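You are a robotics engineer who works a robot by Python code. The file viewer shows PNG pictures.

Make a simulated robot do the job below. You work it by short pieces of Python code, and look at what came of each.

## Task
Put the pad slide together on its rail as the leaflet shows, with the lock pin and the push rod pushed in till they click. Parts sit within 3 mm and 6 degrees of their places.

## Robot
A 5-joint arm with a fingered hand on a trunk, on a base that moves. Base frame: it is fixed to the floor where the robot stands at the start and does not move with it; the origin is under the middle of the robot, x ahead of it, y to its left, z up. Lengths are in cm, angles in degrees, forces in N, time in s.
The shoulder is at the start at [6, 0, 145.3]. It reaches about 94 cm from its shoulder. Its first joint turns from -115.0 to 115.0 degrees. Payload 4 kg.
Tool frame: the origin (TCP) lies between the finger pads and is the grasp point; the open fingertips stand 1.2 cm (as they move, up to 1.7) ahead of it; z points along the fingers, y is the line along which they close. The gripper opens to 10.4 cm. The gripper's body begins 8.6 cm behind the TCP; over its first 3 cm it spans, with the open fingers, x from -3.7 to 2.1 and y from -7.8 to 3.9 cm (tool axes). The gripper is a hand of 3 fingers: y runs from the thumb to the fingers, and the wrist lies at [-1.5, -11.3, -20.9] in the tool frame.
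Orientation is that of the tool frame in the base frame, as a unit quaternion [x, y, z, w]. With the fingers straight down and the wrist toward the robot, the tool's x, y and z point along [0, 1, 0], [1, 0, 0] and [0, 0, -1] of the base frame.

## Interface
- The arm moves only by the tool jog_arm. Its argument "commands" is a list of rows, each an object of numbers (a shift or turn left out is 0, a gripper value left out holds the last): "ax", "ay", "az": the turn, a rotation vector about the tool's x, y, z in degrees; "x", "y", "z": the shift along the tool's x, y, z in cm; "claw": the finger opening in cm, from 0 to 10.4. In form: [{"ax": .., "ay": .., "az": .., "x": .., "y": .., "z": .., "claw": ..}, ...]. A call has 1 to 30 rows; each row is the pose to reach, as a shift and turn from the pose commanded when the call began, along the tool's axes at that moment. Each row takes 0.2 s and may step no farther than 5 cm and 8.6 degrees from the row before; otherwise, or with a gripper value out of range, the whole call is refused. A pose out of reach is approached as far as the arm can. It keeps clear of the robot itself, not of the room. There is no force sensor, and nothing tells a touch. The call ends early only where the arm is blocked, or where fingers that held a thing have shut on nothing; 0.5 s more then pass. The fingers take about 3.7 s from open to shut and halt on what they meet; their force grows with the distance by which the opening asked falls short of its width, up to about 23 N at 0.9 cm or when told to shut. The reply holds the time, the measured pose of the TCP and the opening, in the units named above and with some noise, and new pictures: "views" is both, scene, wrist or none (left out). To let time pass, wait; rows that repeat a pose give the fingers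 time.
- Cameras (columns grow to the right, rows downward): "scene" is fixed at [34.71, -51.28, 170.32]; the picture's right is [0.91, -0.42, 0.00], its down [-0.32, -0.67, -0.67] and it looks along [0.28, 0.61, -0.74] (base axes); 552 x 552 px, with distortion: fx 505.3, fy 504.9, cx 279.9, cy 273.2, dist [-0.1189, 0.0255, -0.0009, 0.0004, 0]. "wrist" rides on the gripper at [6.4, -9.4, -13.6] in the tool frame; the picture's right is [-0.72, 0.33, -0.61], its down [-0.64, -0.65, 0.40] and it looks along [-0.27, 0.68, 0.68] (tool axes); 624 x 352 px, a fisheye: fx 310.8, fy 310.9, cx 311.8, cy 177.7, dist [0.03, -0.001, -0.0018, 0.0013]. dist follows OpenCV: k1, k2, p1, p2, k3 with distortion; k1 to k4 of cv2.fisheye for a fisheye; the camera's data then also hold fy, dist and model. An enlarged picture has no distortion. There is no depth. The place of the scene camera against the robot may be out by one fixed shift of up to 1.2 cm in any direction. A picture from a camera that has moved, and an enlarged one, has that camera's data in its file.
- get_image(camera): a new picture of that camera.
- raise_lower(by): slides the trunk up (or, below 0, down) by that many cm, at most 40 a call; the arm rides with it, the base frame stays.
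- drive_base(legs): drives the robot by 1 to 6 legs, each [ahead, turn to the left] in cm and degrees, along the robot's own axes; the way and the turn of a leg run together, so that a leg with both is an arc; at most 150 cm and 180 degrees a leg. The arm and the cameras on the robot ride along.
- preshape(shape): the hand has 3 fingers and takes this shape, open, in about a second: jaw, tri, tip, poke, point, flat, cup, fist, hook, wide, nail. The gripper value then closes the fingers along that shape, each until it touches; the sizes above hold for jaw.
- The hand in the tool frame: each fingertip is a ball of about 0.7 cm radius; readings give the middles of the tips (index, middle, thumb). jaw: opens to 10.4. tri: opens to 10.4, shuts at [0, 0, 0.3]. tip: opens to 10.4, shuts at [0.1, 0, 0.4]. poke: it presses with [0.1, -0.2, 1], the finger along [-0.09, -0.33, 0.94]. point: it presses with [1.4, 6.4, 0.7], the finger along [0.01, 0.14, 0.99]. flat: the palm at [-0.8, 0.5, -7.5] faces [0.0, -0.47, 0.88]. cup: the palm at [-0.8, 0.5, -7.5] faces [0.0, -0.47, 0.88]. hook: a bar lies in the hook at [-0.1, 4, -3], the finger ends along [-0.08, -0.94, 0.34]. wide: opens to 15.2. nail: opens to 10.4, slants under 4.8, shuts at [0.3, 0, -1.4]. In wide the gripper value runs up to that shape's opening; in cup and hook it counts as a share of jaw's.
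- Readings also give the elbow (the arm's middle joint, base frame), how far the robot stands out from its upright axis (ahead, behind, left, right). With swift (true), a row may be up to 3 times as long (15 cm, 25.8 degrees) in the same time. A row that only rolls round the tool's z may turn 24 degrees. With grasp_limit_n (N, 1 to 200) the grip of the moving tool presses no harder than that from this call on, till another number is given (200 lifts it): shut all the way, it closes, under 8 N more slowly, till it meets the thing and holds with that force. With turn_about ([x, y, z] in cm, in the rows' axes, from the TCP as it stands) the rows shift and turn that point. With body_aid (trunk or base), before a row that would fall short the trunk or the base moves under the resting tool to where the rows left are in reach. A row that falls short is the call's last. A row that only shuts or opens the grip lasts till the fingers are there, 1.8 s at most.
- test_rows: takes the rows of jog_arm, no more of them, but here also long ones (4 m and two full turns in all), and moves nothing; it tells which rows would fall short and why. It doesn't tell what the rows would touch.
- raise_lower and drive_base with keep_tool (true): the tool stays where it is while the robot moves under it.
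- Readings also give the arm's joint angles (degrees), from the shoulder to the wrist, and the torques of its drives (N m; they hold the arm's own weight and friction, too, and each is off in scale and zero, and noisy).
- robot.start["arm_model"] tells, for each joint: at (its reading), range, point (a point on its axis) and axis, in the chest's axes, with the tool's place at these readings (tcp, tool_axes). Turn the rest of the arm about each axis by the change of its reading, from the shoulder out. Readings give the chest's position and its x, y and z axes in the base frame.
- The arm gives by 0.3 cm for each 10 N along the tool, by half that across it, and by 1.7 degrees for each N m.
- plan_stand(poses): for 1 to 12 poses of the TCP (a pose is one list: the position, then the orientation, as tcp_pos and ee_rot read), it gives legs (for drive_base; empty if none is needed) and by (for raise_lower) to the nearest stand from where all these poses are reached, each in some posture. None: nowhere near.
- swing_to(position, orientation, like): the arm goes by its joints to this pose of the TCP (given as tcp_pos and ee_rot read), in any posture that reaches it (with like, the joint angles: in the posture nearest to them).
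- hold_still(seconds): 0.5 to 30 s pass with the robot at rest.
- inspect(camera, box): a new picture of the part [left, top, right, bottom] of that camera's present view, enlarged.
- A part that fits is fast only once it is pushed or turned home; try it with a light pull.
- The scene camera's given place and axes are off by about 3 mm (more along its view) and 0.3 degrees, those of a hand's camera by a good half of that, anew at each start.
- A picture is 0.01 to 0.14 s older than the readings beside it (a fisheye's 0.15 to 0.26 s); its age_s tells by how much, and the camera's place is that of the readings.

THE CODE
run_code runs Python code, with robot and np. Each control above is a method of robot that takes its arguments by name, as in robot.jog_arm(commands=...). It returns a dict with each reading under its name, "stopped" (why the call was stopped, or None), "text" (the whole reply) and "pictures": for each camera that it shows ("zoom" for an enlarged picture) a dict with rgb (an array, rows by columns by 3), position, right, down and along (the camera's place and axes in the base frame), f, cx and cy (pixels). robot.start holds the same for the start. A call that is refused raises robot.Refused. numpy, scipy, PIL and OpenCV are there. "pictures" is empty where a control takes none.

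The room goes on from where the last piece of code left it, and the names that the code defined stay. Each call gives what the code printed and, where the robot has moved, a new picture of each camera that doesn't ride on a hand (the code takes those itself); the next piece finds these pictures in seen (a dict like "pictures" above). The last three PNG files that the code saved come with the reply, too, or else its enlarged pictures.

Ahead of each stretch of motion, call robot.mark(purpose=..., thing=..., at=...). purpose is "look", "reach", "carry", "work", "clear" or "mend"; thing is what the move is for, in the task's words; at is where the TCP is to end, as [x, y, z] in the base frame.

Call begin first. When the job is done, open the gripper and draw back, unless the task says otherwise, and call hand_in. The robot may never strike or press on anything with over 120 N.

Request:
begin()

```text
The code runs in /workdir/runs/start0.
time: 0.0
tcp_pos: [27.55, 16.94, 101.89]
ee_rot: [0.465, 0.885, 0.001, -0.002]
opening: 10.34
shape: jaw
fingertips: [[0.58, 5.88, 0.26], [-1.01, 5.91, 0.43], [0.02, -5.97, 0.2]]
joint angles: [-34.9, 68.5, 0.0, 145.7, 0.0, -71.2, 0.4]
joint torques: [-0.65, -12.21, 0.18, 3.75, 0.03, -0.7, -0.13]
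elbow: [32.86, 18.75, 154.19]
trunk travel left (down, up): [-96.6, 2.4]
robot x, y, heading: [-0.24, 0.22, -0.1]
stands out: [41.4, 28.6, 32.6, 32.6]
chest position: [-0.02, 0.07, 145.35]
chest axes: [[1.0, 0.0, 0.0], [0.0, 1.0, -0.0002], [0.0, 0.0002, 1.0]]
at 0 s; pictures: scene
```

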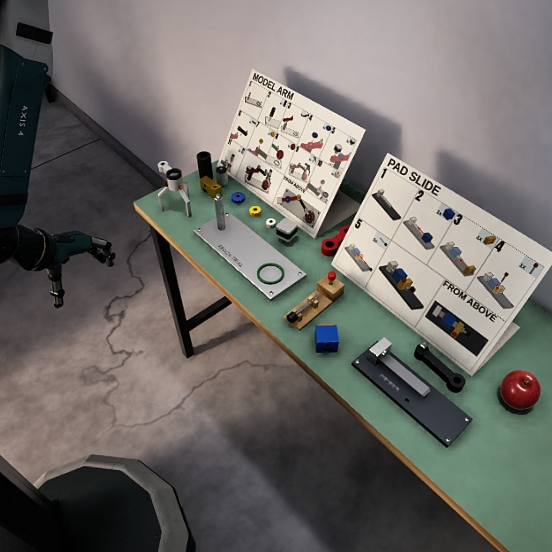

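```python
print(robot.start.keys())
print(robot.start['arm_model'])
print(robot.start['text'])
from PIL import Image
def save(p,name): Image.fromarray(p['rgb']).save(name)
r=robot.inspect(camera='scene',box=[325,145,552,372]); print(r['text']); 
z=r['pictures']['zoom']; print({k:v for k,v in z.items() if k!='rgb'}, z['rgb'].shape); save(z,'leaf.png')
r=robot.inspect(camera='scene',box=[270,255,370,365]); z=r['pictures']['zoom']; save(z,'parts.png')
r=robot.inspect(camera='scene',box=[340,320,480,460]); z=r['pictures']['zoom']; save(z,'rail.png')
```

```text
dict_keys(['stopped', 'text', 'time', 'tcp_pos', 'ee_rot', 'opening', 'shape', 'fingertips', 'joint angles', 'joint torques', 'elbow', 'trunk travel left (down, up)', 'robot x, y, heading', 'stands out', 'chest position', 'chest axes', 'pictures', 'arm_model'])
{'at': [-34.89, 68.47, 0.0, 145.72, 0.0, -71.18, 0.42], 'range': [[-112.0, 112.0], [-18.0, 155.0], [0.0, 0.0], [2.0, 147.0], [0.0, 0.0], [-115.0, 115.0], [-172.0, 172.0]], 'point': [[6.0, -0.02, -9.99], [6.0, -0.02, 0.01], [13.76, 5.39, 3.74], [33.02, 18.82, 8.99], [30.32, 16.94, -2.5], [19.21, 9.19, -22.45], [22.66, 11.6, -28.04]], 'axis': [[0.0, 0.0002, -1.0], [-0.5719, 0.8203, 0.0001], [0.0, 0.0, 0.0], [-0.5719, 0.8203, 0.0001], [0.0, 0.0, 0.0], [-0.5719, 0.8203, 0.0001], [0.4936, 0.3443, -0.7986]], 'slides': [False, False, False, False, False, False, False], 'tcp': [27.64, 16.95, -43.36], 'tool_axes': [[-0.5671, 0.8237, 0.0046], [0.8237, 0.5671, 0.0], [-0.0026, 0.0038, -1.0]]}
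time: 0.0
tcp_pos: [27.55, 16.94, 101.89]
ee_rot: [0.465, 0.885, 0.001, -0.002]
opening: 10.34
shape: jaw
fingertips: [[0.58, 5.88, 0.26], [-1.01, 5.91, 0.43], [0.02, -5.97, 0.2]]
joint angles: [-34.9, 68.5, 0.0, 145.7, 0.0, -71.2, 0.4]
joint torques: [-0.65, -12.21, 0.18, 3.75, 0.03, -0.7, -0.13]
elbow: [32.86, 18.75, 154.19]
trunk travel left (down, up): [-96.6, 2.4]
robot x, y, heading: [-0.24, 0.22, -0.1]
stands out: [41.4, 28.6, 32.6, 32.6]
chest position: [-0.02, 0.07, 145.35]
chest axes: [[1.0, 0.0, 0.0], [0.0, 1.0, -0.0002], [0.0, 0.0002, 1.0]]
2.31 times; it has an f, cx and cy of its own
{'position': array([ 34.71, -51.28, 170.32]), 'right': array([ 0.9055, -0.4244,  0.    ]), 'down': array([-0.315 , -0.6721, -0.6701]), 'along': array([ 0.2844,  0.6068, -0.7422]), 'f': 1169.5, 'cx': -104.6, 'cy': 311.2, 'age_s': 0.093} (552, 552, 3)
at 0 s; pictures: leaf.png, parts.png, rail.png
```

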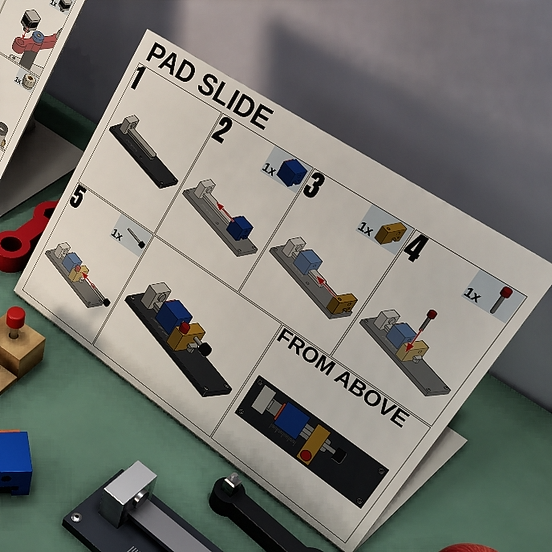

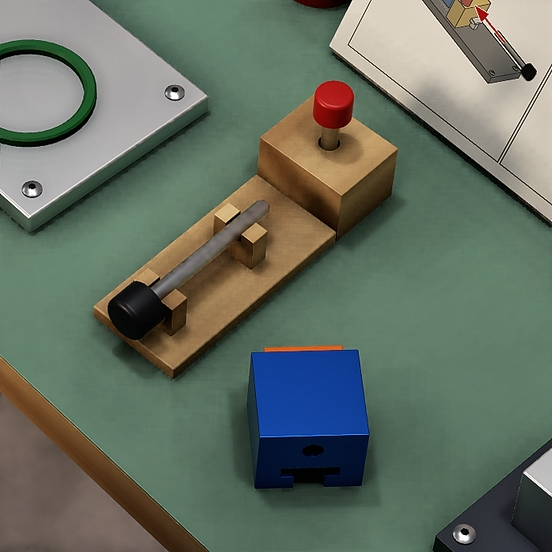

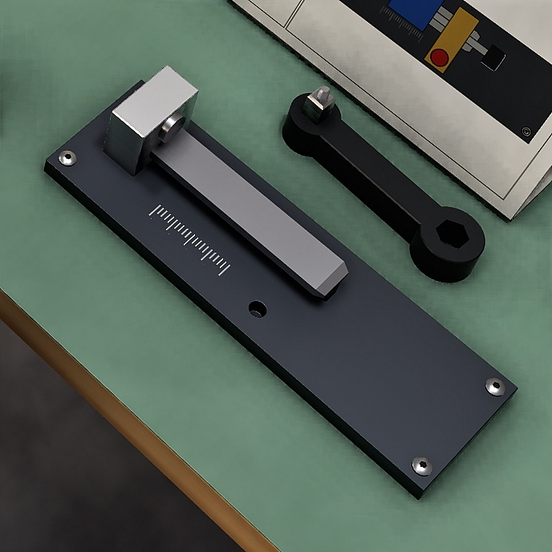

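```python
def zoom(box,name,cam='scene',scale=None):
    r=robot.inspect(camera=cam,box=box); z=r['pictures']['zoom']
    im=Image.fromarray(z['rgb'])
    if scale: im=im.resize((int(im.width*scale),int(im.height*scale)),Image.LANCZOS)
    im.save(name); return z
zoom([392,185,462,255],'l2.png',scale=1.6);zoom([432,205,507,280],'l3.png',scale=1.6);zoom([470,232,552,314],'l4.png',scale=1.6)
```

```text
at 0 s; pictures: l2.png, l3.png, l4.png
```

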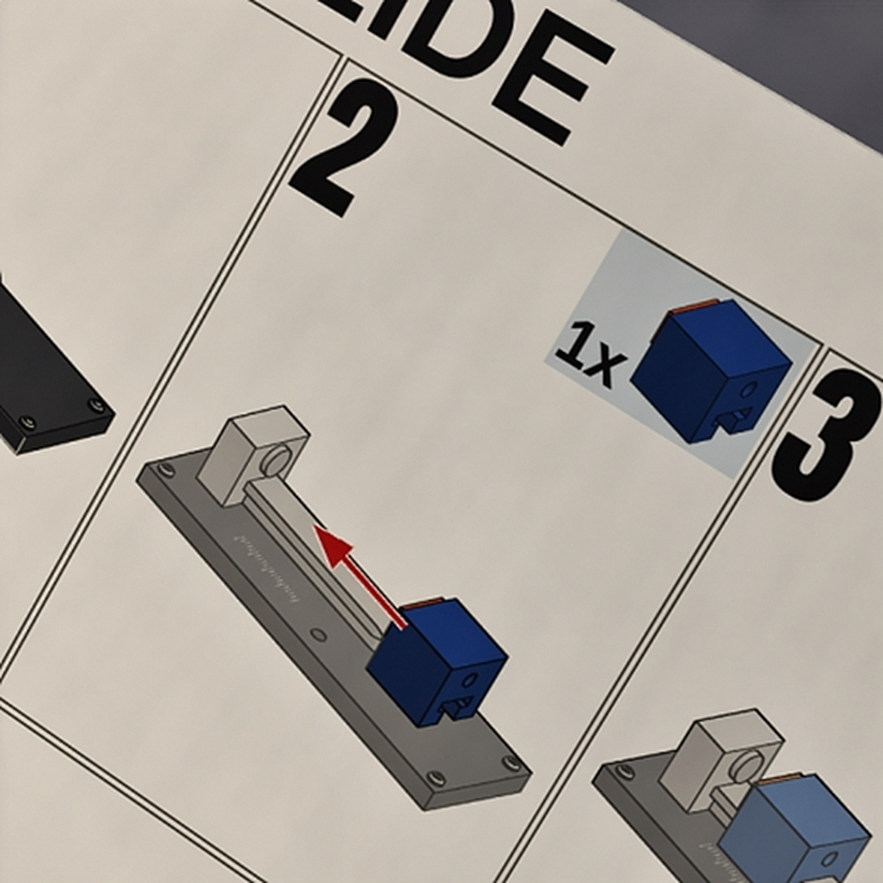

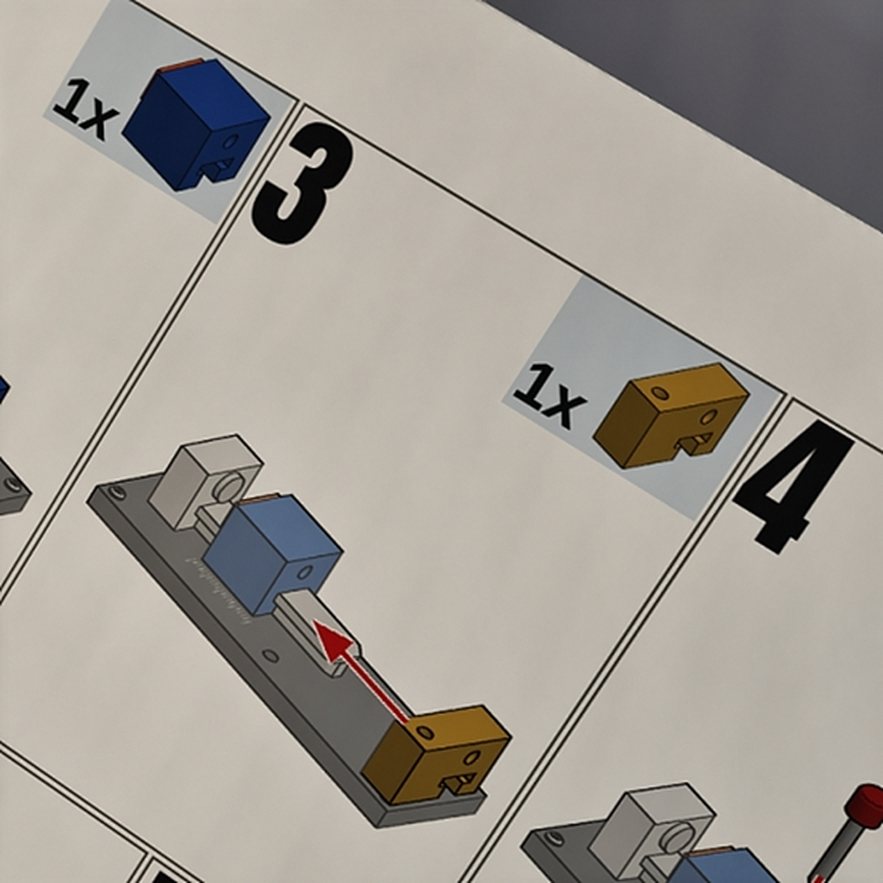

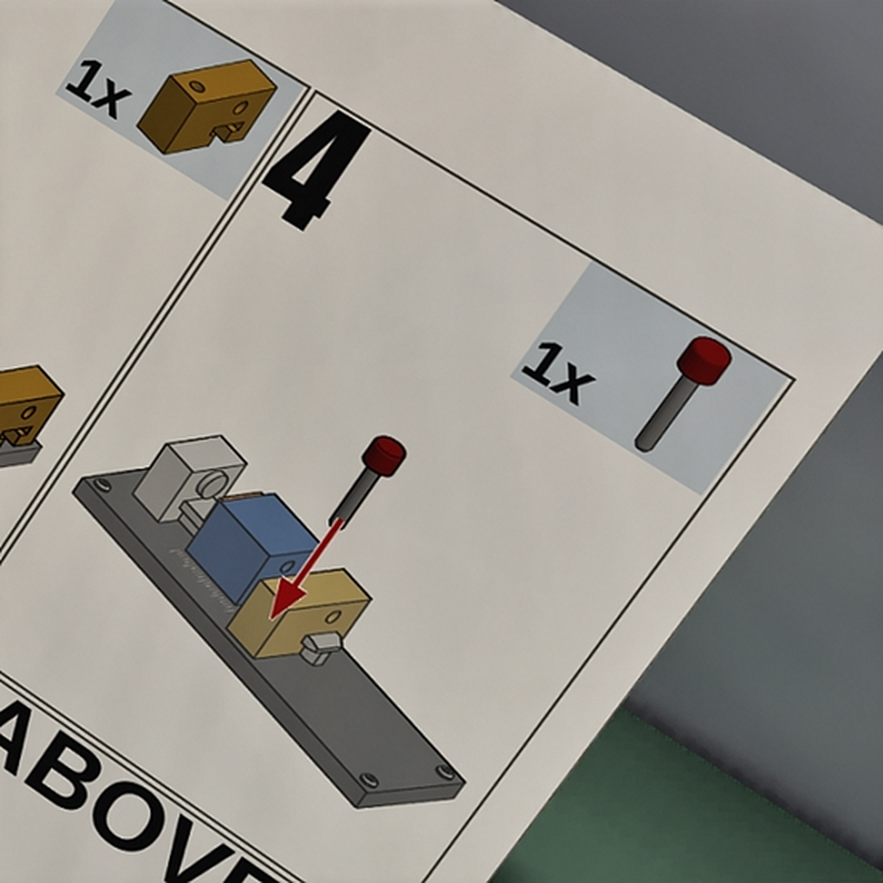

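```python
zoom([335,218,395,278],'l5.png',scale=1.6);zoom([370,255,435,320],'l6.png',scale=1.6);zoom([422,290,492,360],'l7.png',scale=1.6)
```

```text
at 0 s; pictures: l5.png, l6.png, l7.png
```

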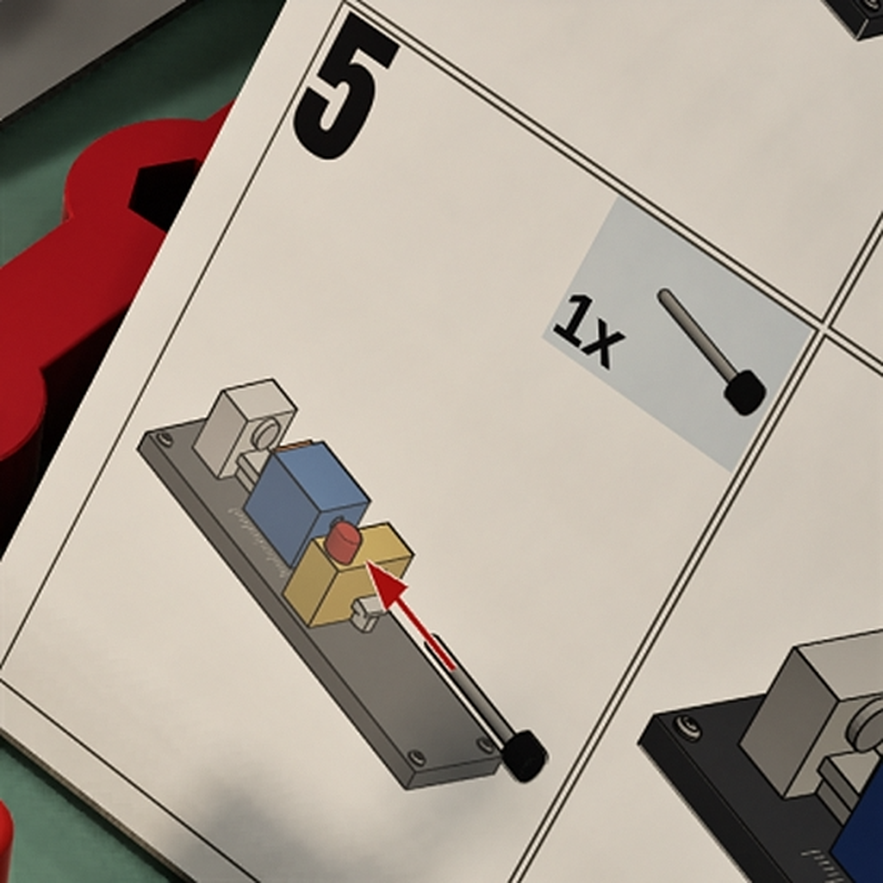

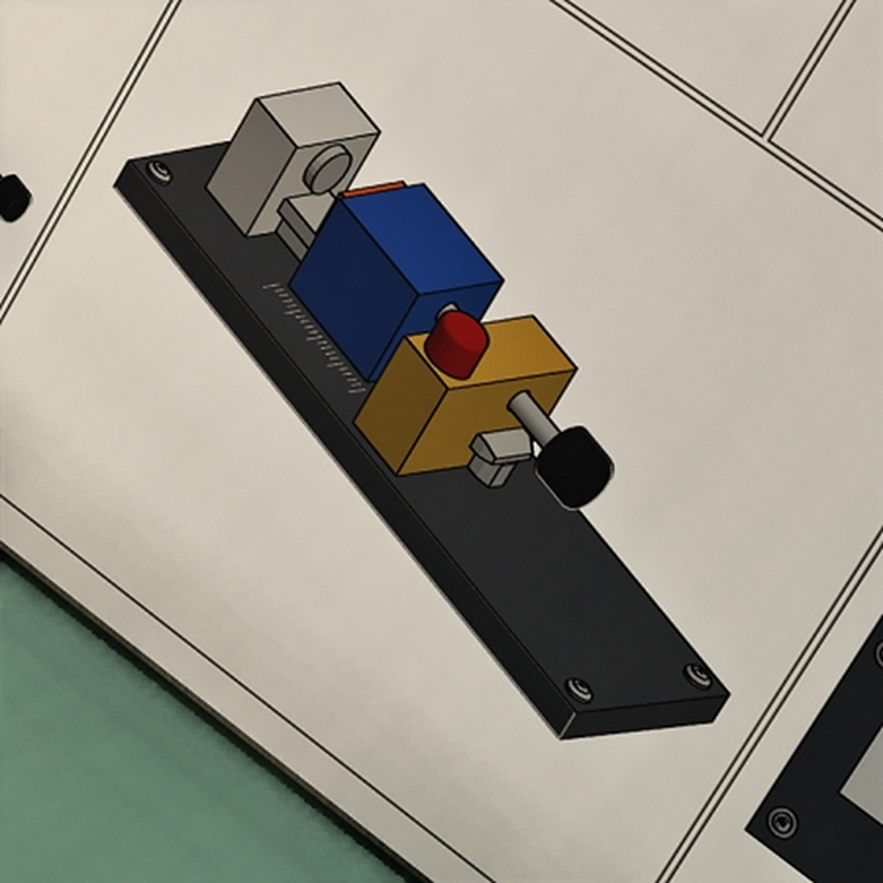

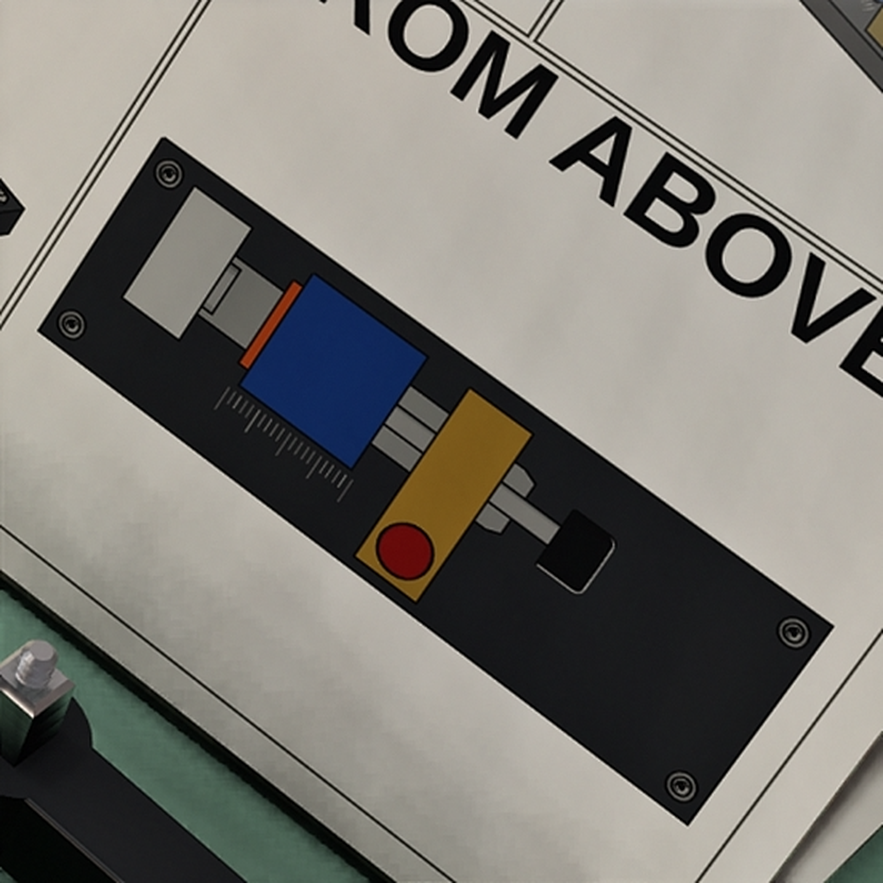

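```python
zoom([140,135,280,275],'o1.png',scale=1.6);zoom([185,160,235,210],'o2.png',scale=1.6);zoom([250,190,370,310],'o3.png',scale=1.6)
```

```text
at 0 s; pictures: o1.png, o2.png, o3.png
```

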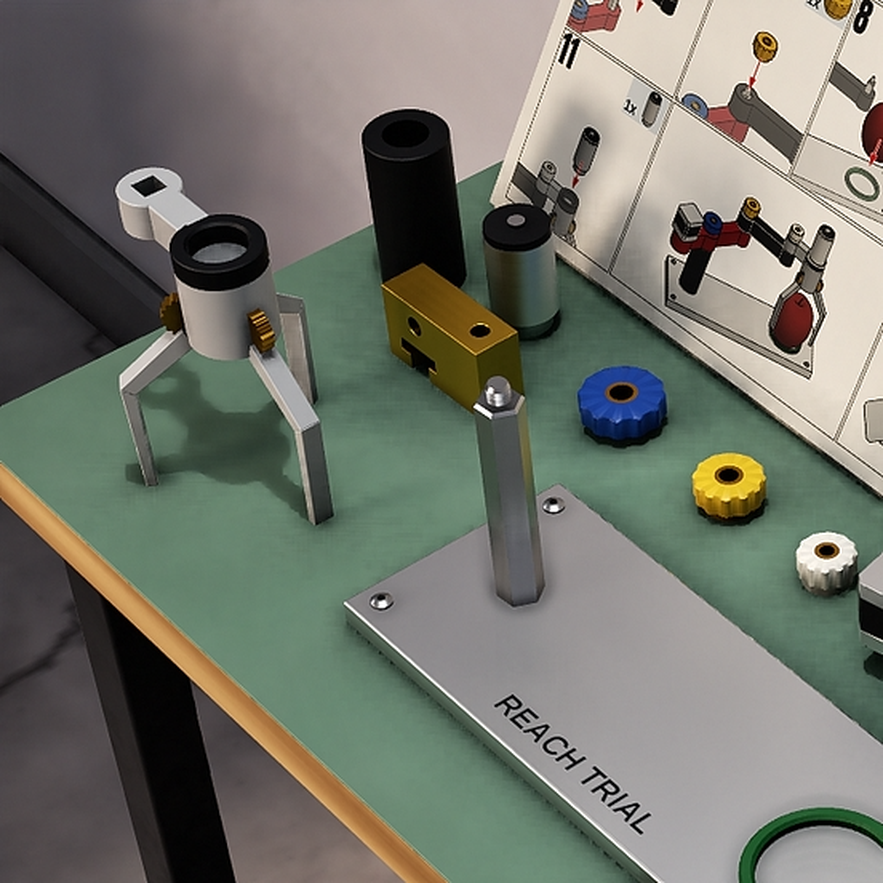

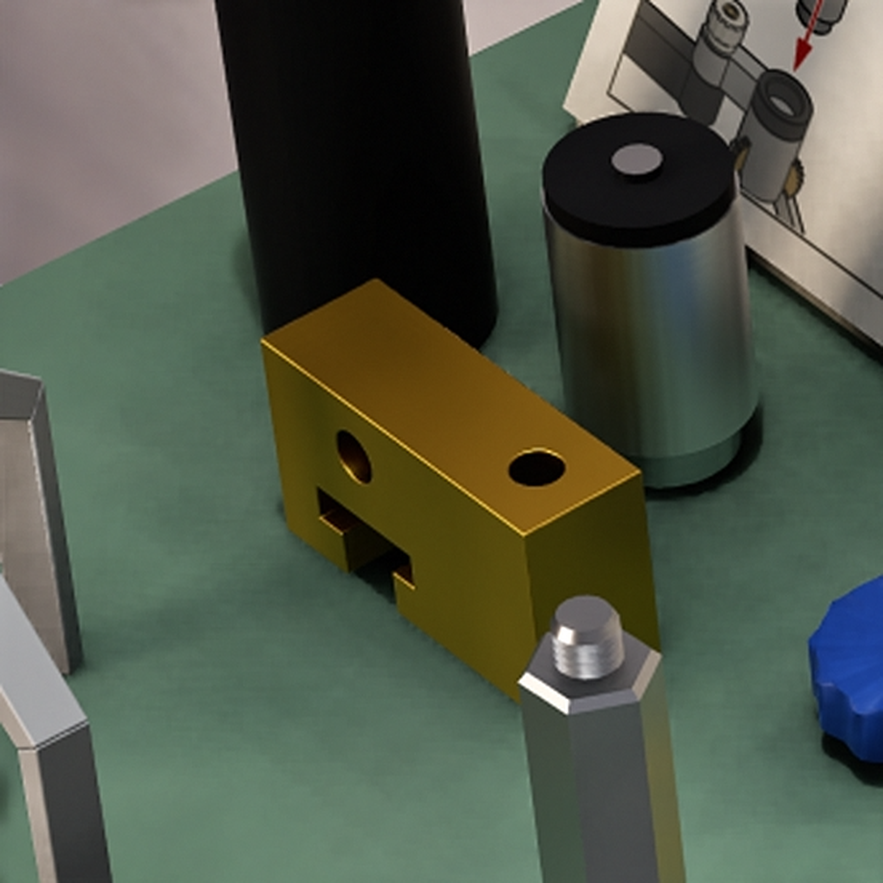

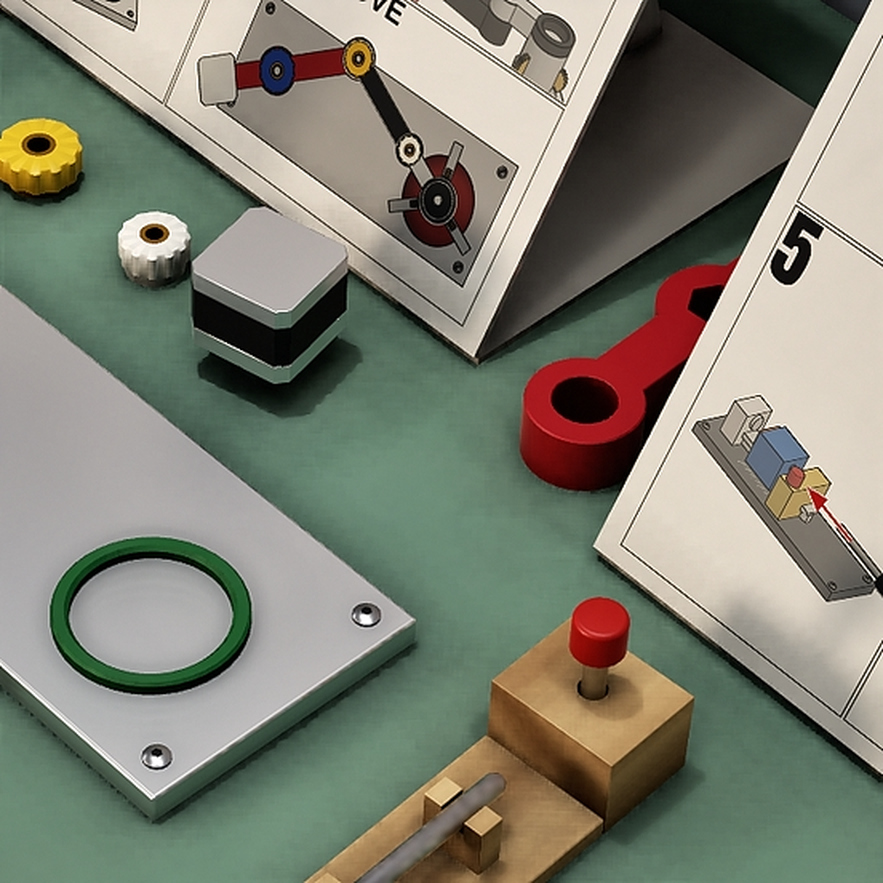

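```python
r=robot.get_image(camera='wrist'); w0=r['pictures']['wrist']; print({k:v for k,v in w0.items() if k!='rgb'})
Image.fromarray(w0['rgb']).resize((1248,704),Image.LANCZOS).save('w0.png')
r=robot.get_image(camera='scene'); s0=r['pictures']['scene']; print({k:v for k,v in s0.items() if k!='rgb'})
Image.fromarray(s0['rgb']).resize((1104,1104),Image.LANCZOS).save('s0.png')
print(r['text'])
print([m for m in dir(robot) if not m.startswith('_')])
```

```text
{'position': array([ 16.17,  16.94, 115.57]), 'right': array([ 0.6779, -0.4106,  0.6097]), 'down': array([-0.1758, -0.896 , -0.4077]), 'along': array([ 0.7137,  0.1692, -0.6797]), 'f': 310.8, 'cx': 311.8, 'cy': 177.7, 'fy': 310.9, 'dist': array([ 0.03  , -0.001 , -0.0018,  0.0013]), 'model': 'fisheye', 'age_s': 0.201}
{'position': array([ 34.71, -51.28, 170.32]), 'right': array([ 0.9055, -0.4244,  0.    ]), 'down': array([-0.315 , -0.6721, -0.6701]), 'along': array([ 0.2844,  0.6068, -0.7422]), 'f': 505.3, 'cx': 279.9, 'cy': 273.2, 'fy': 504.9, 'dist': array([-0.1189,  0.0255, -0.0009,  0.0004,  0.    ]), 'model': 'radial', 'age_s': 0.093}
taken
['Refused', 'start']
at 0 s; pictures: w0.png, s0.png
```

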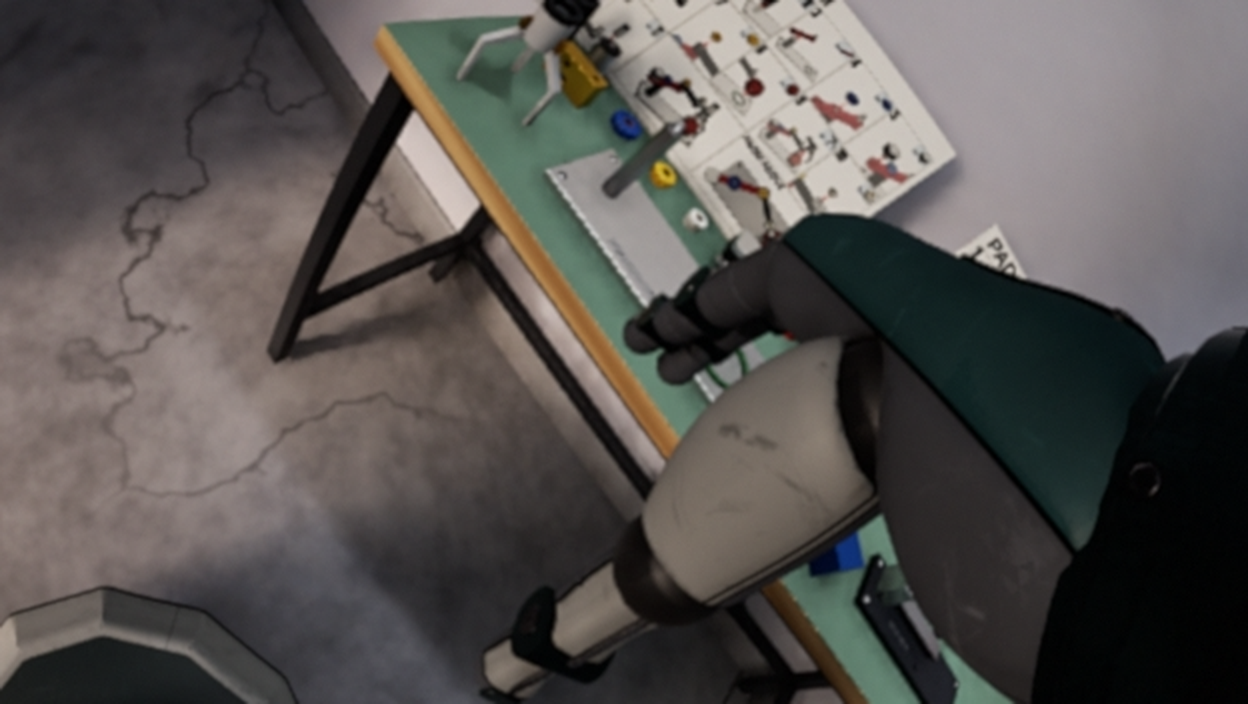

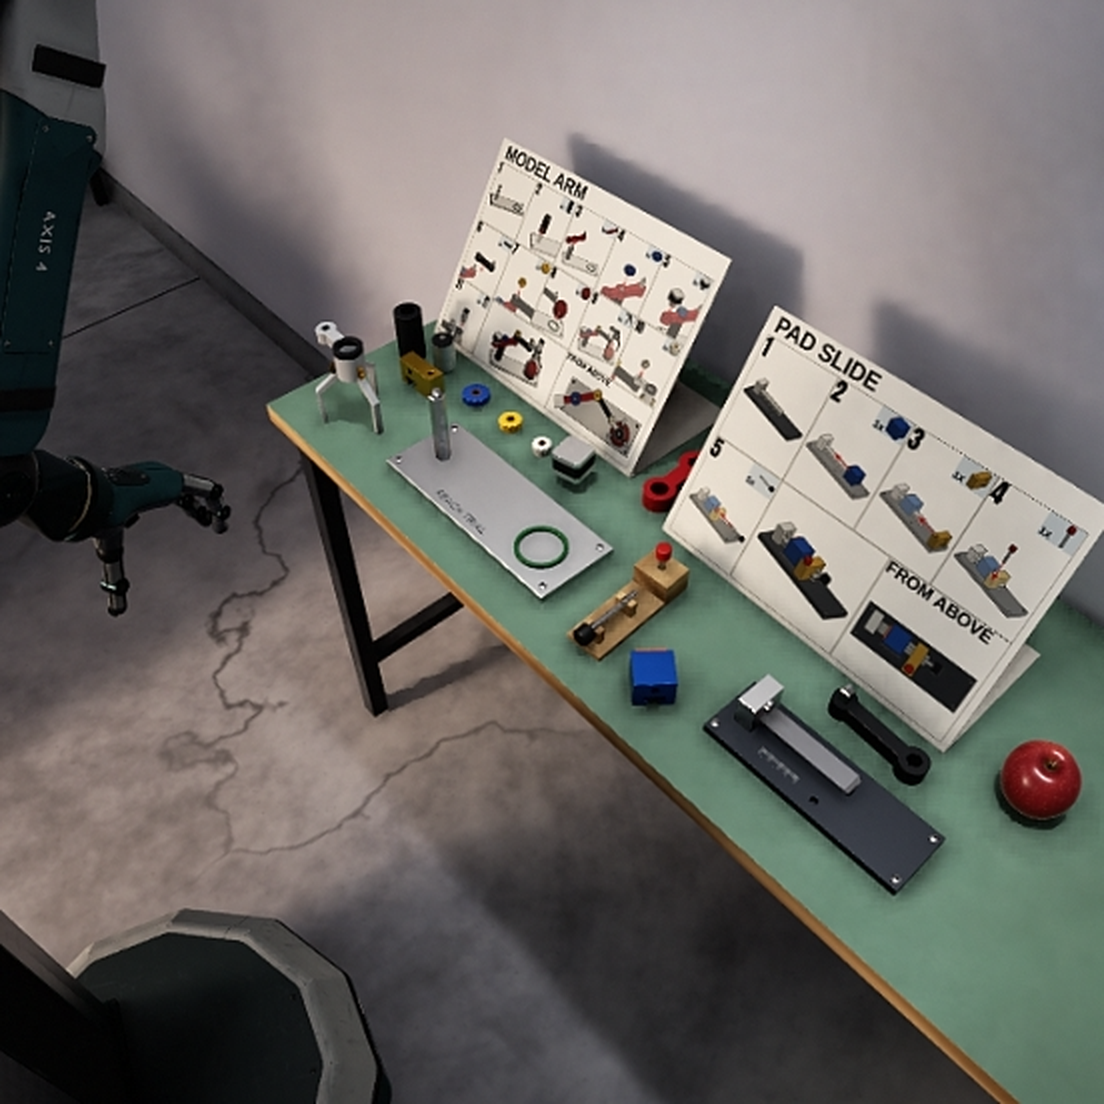

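```python
import cv2
from PIL import ImageDraw
from scipy.spatial.transform import Rotation as Rot
from scipy.optimize import least_squares
np.set_printoptions(precision=3,suppress=True,linewidth=150)
def camR(p):
    M=np.array([p['right'],p['down'],p['along']]).T
    U,_,Vt=np.linalg.svd(M); return U@Vt
def Kof(p): return np.array([[p['f'],0,p['cx']],[0,p.get('fy',p['f']),p['cy']],[0,0,1.]])
def ray(p,uv):
    uv=np.array(uv,float).reshape(1,1,2); K=Kof(p)
    m=p.get('model')
    if m=='fisheye': n=cv2.fisheye.undistortPoints(uv,K,np.array(p['dist'],float)).ravel()
    elif m=='radial': n=cv2.undistortPoints(uv,K,np.array(p['dist'],float)).ravel()
    else: n=np.array([(uv[0,0,0]-p['cx'])/p['f'],(uv[0,0,1]-p['cy'])/p.get('fy',p['f'])])
    d=camR(p)@np.array([n[0],n[1],1]); return np.array(p['position'],float),d/np.linalg.norm(d)
def proj(p,X):
    X=np.array(X,float).reshape(-1,3); c=(X-np.array(p['position']))@camR(p); K=Kof(p); m=p.get('model')
    if m=='fisheye': uv=cv2.fisheye.projectPoints(c.reshape(-1,1,3),np.zeros(3),np.zeros(3),K,np.array(p['dist'],float))[0].reshape(-1,2)
    elif m=='radial': uv=cv2.projectPoints(c.reshape(-1,1,3),np.zeros(3),np.zeros(3),K,np.array(p['dist'],float))[0].reshape(-1,2)
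    else: uv=(c[:,:2]/c[:,2:])*[K[0,0],K[1,1]]+[K[0,2],K[1,2]]
    return uv
def onz(p,uv,z):
    o,d=ray(p,uv); return o+d*(z-o[2])/d[2]
def tri(obs):
    A=np.zeros((3,3));b=np.zeros(3);rs=[]
    for p,uv in obs:
        o,d=ray(p,uv);M=np.eye(3)-np.outer(d,d);A+=M;b+=M@o;rs.append((o,M))
    X=np.linalg.solve(A,b); return X,[round(float(np.linalg.norm(M@(X-o))),2) for o,M in rs]
def h(uv,s=2): return (np.array(uv,float)+.5)/s-.5
for n,a,b in [('corner',(267,403),(384,25)),('screw',(398,460),(562,176)),('screw2',(454,429),(612,156)),('foot',(379,432),(528,123)),('railscrew',(714,724),(868,600)),('leg',(376,715),(275,360))]:
    print(n,tri([(s0,h(a)),(w0,h(b))]))
zw1=zoom([390,250,490,350],'zw1.png','wrist',2); print({k:v for k,v in zw1.items() if k!='rgb'},zw1['rgb'].shape)
zw2=zoom([215,0,365,110],'zw2.png','wrist',2); print({k:v for k,v in zw2.items() if k!='rgb'},zw2['rgb'].shape)
```

```text
corner (array([43.689, 65.143, 78.869]), [0.57, 0.57])
screw (array([56.367, 44.754, 80.124]), [0.42, 0.42])
screw2 (array([65.394, 47.93 , 79.721]), [0.31, 0.31])
foot (array([56.07 , 52.104, 79.267]), [0.4, 0.4])
railscrew (array([73.088, -7.042, 79.716]), [0.36, 0.36])
leg (array([47.598, 62.13 ,  0.828]), [0.03, 0.03])
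{'position': array([ 16.17,  16.94, 115.57]), 'right': array([ 0.678, -0.411,  0.61 ]), 'down': array([-0.176, -0.896, -0.408]), 'along': array([ 0.714,  0.169, -0.68 ]), 'f': 1370.7, 'cx': -357.8, 'cy': -327.8, 'age_s': 0.201} (624, 624, 3)
{'position': array([ 16.17,  16.94, 115.57]), 'right': array([ 0.678, -0.411,  0.61 ]), 'down': array([-0.176, -0.896, -0.408]), 'along': array([ 0.714,  0.169, -0.68 ]), 'f': 1133.7, 'cx': 406.0, 'cy': 810.2, 'age_s': 0.201} (624, 624, 3)
at 0 s; pictures: zw1.png, zw2.png
```

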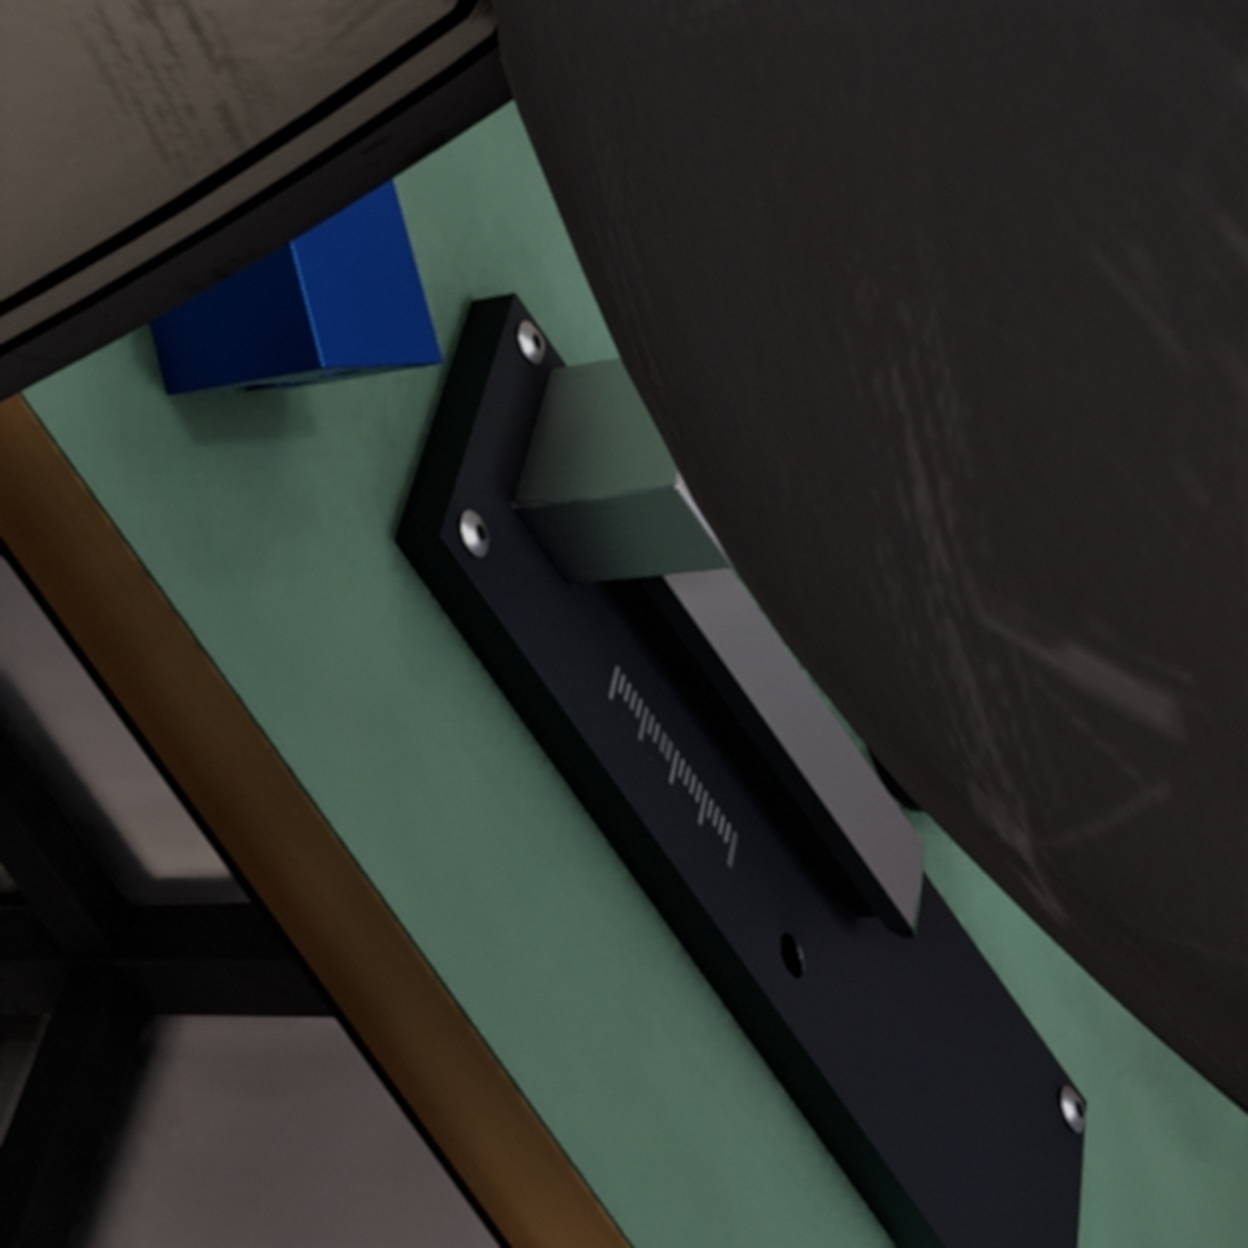

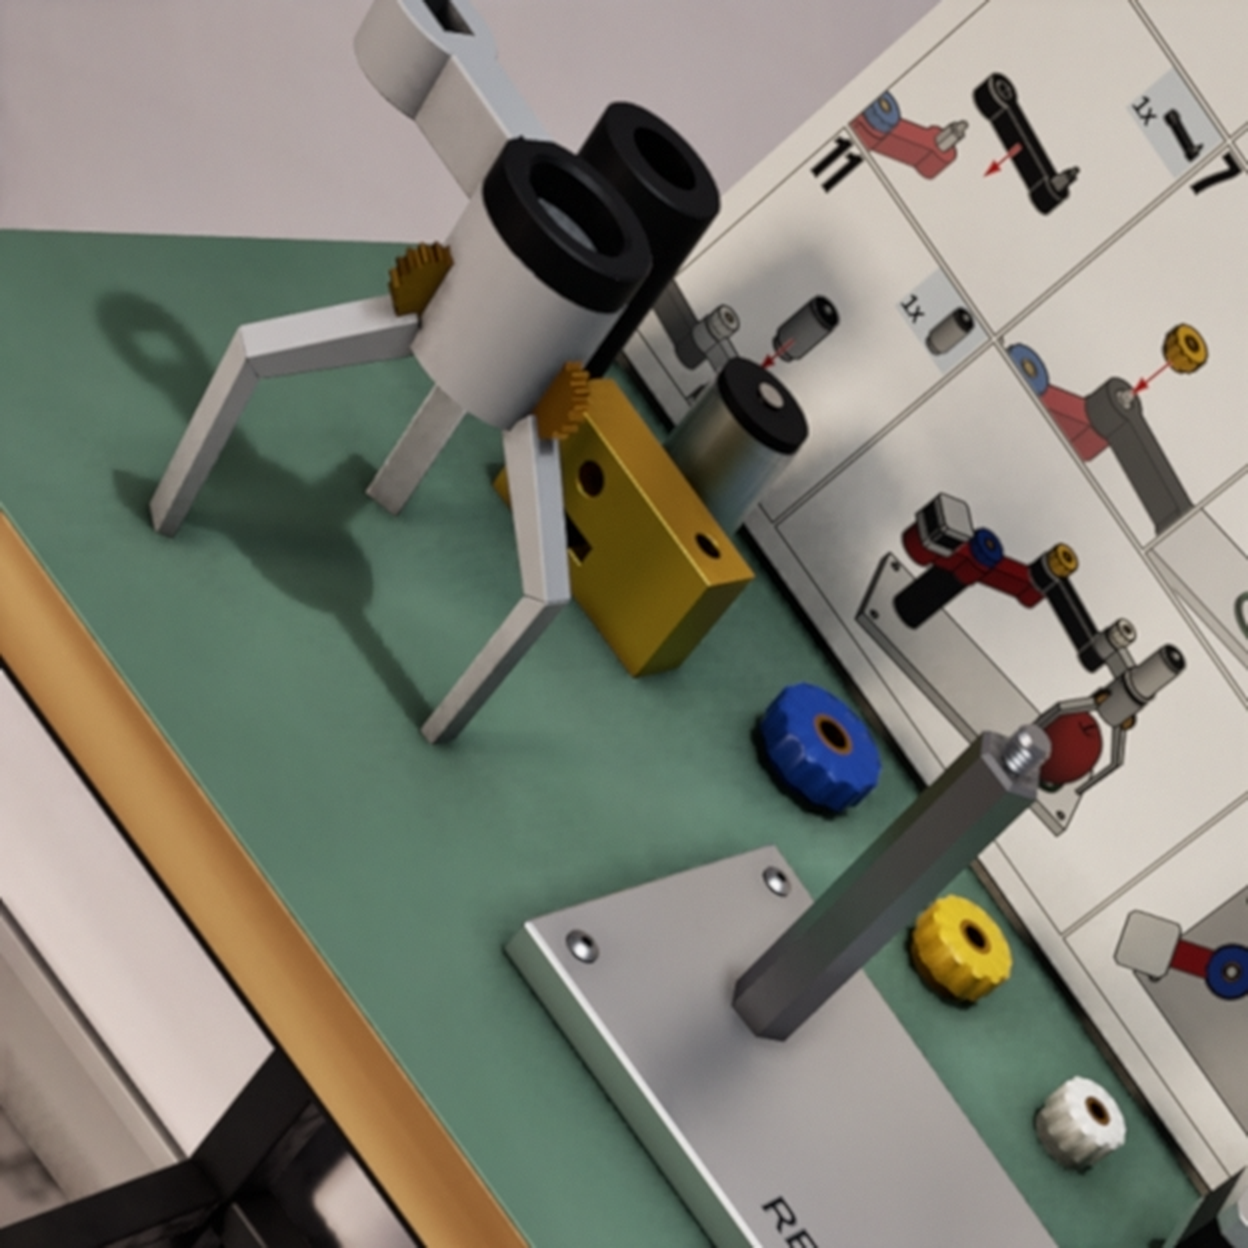

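```python
Z={}
Z['railA']=zoom([345,330,425,410],'a.png',scale=2)
Z['railB']=zoom([395,370,475,450],'b.png',scale=2)
Z['blue']=zoom([303,315,351,363],'c.png',scale=2)
```

```text
at 0 s; pictures: a.png, b.png, c.png
```

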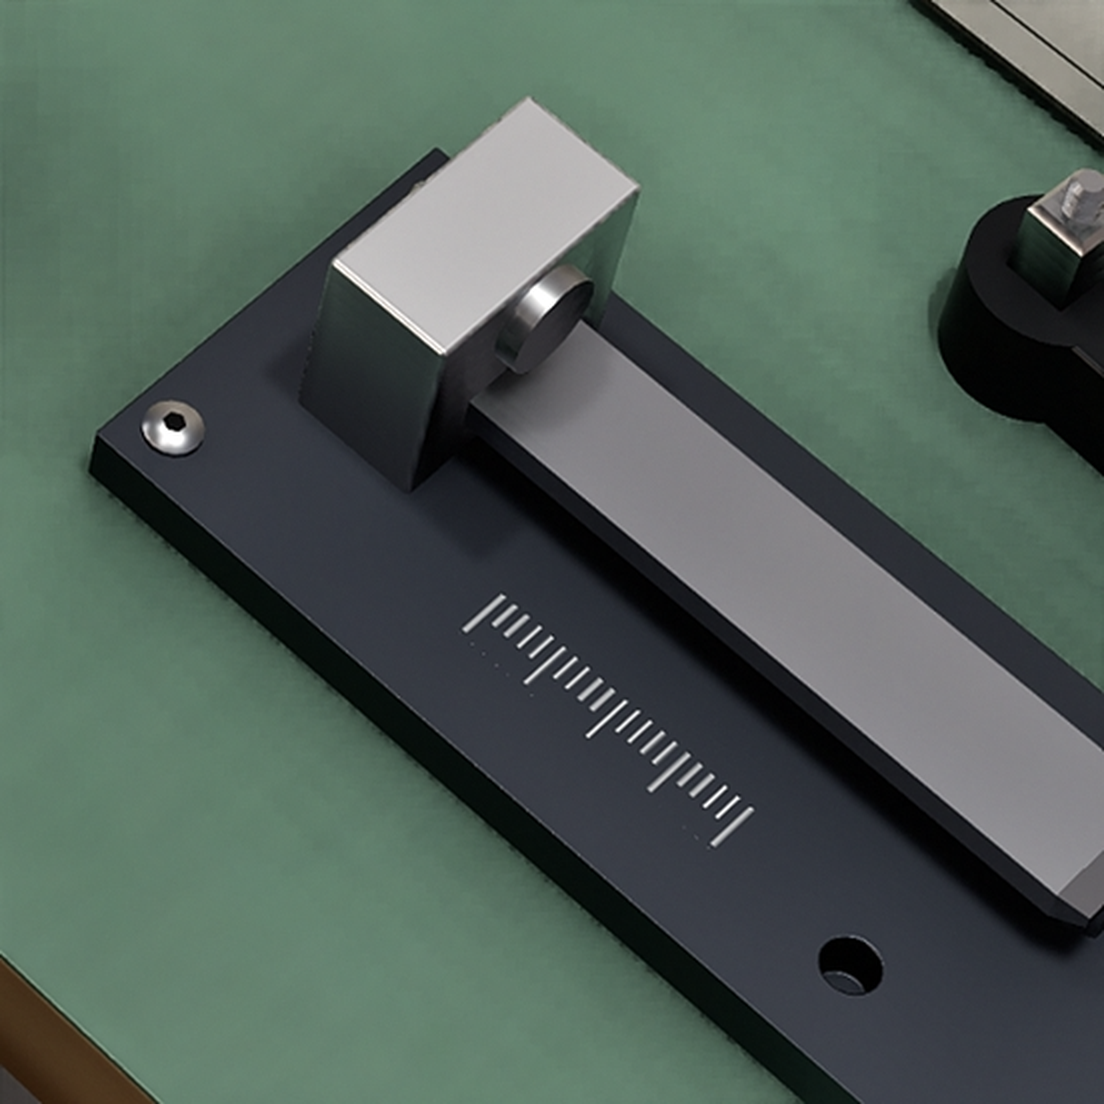

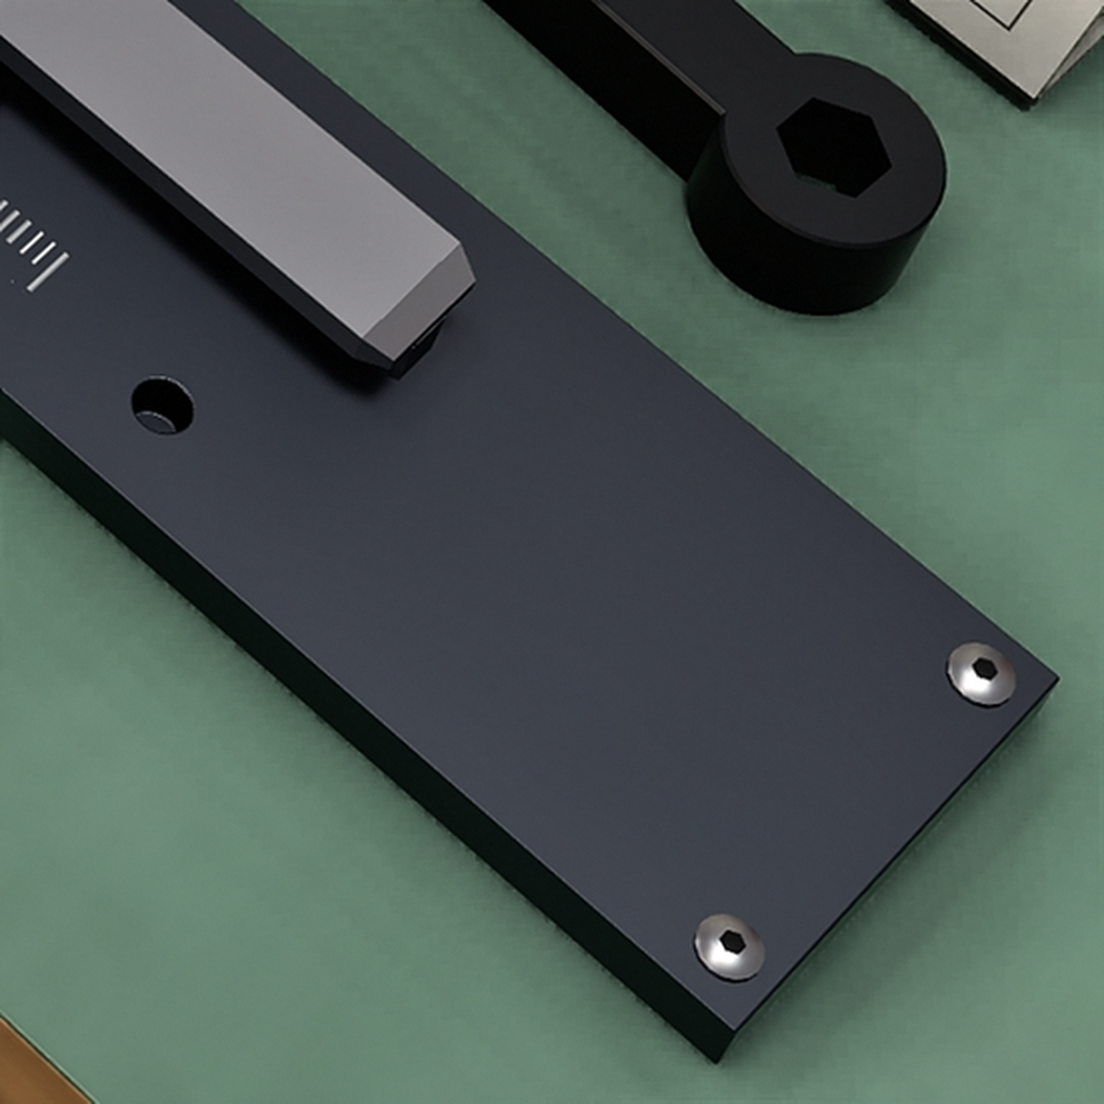

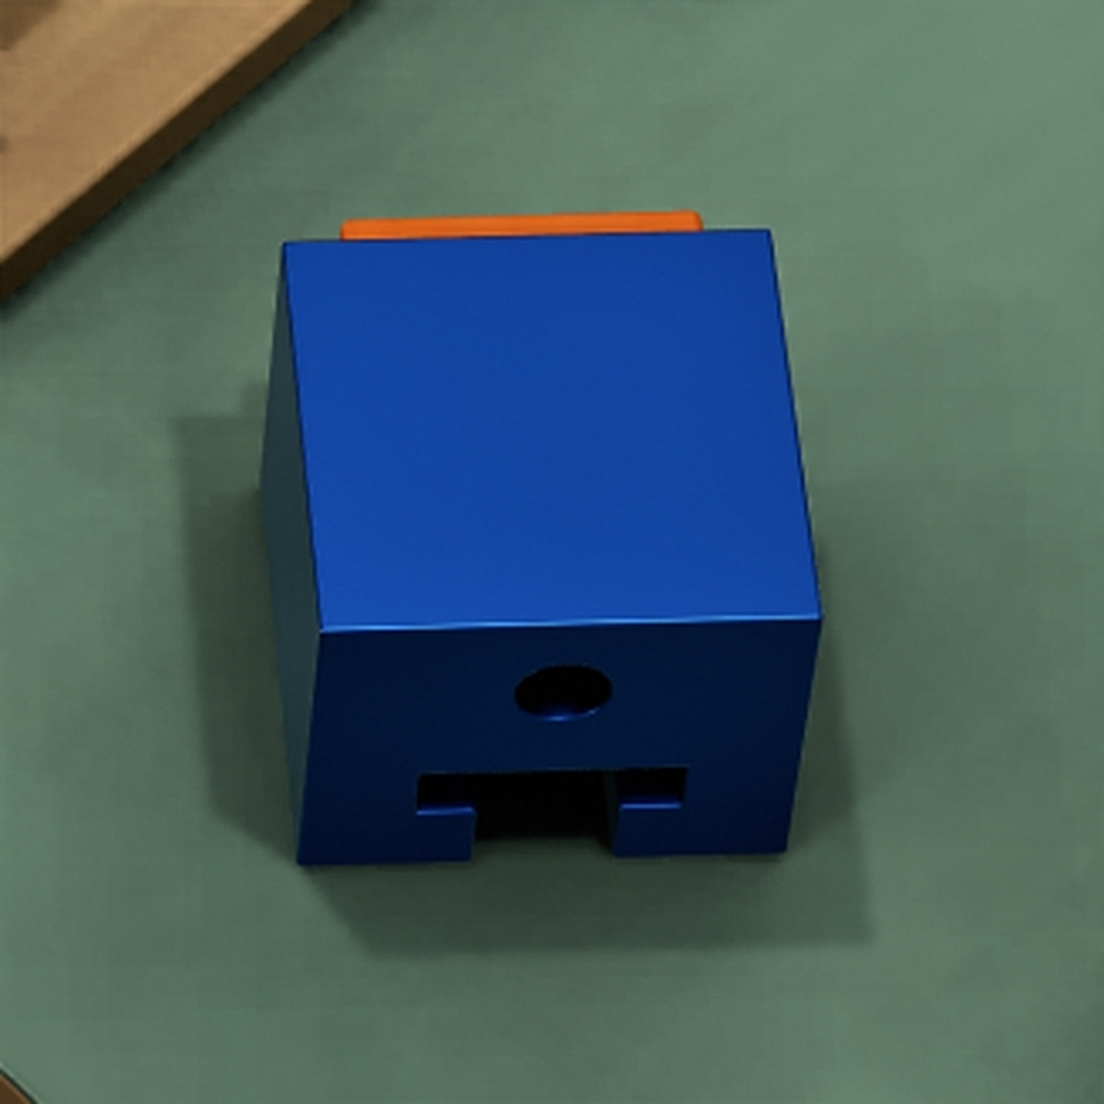

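```python
Z['hand0']=zoom([35,225,125,315],'a.png',scale=2)
Z['pin']=zoom([305,262,355,312],'b.png',scale=2)
Z['rod']=zoom([278,282,333,337],'c.png',scale=2)
def pose(r): return np.array(r['tcp_pos'],float),Rot.from_quat(r['ee_rot']).as_matrix()
def draw(p,pts,name,scale=2,lines=(),rad=None,col='red'):
    im=Image.fromarray(p['rgb']); im=im.resize((int(im.width*scale),int(im.height*scale)),Image.LANCZOS); d=ImageDraw.Draw(im)
    if len(pts):
      for X,uv in zip(np.array(pts).reshape(-1,3),proj(p,pts)):
        u,v=(uv+.5)*scale-.5
        rr=3 if rad is None else rad*p['f']*scale/((X-p['position'])@p['along'])
        d.ellipse([u-abs(rr),v-abs(rr),u+abs(rr),v+abs(rr)],outline=col)
    for L in lines:
        uv=(proj(p,L)+.5)*scale-.5; d.line([tuple(x) for x in uv],fill='lime',width=1)
    im.save(name)
P,R=pose(robot.start)
tips=P+np.array(robot.start['fingertips'])@R.T
draw(Z['hand0'],tips,'a.png',rad=.7)
print({k:v for k,v in Z['hand0'].items() if k!='rgb'})
```

```text
{'position': array([ 34.71, -51.28, 170.32]), 'right': array([ 0.905, -0.424,  0.   ]), 'down': array([-0.315, -0.672, -0.67 ]), 'along': array([ 0.284,  0.607, -0.742]), 'f': 2917.9, 'cx': 1457.0, 'cy': 294.4, 'age_s': 0.093}
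at 0 s; pictures: b.png, c.png, a.png
```

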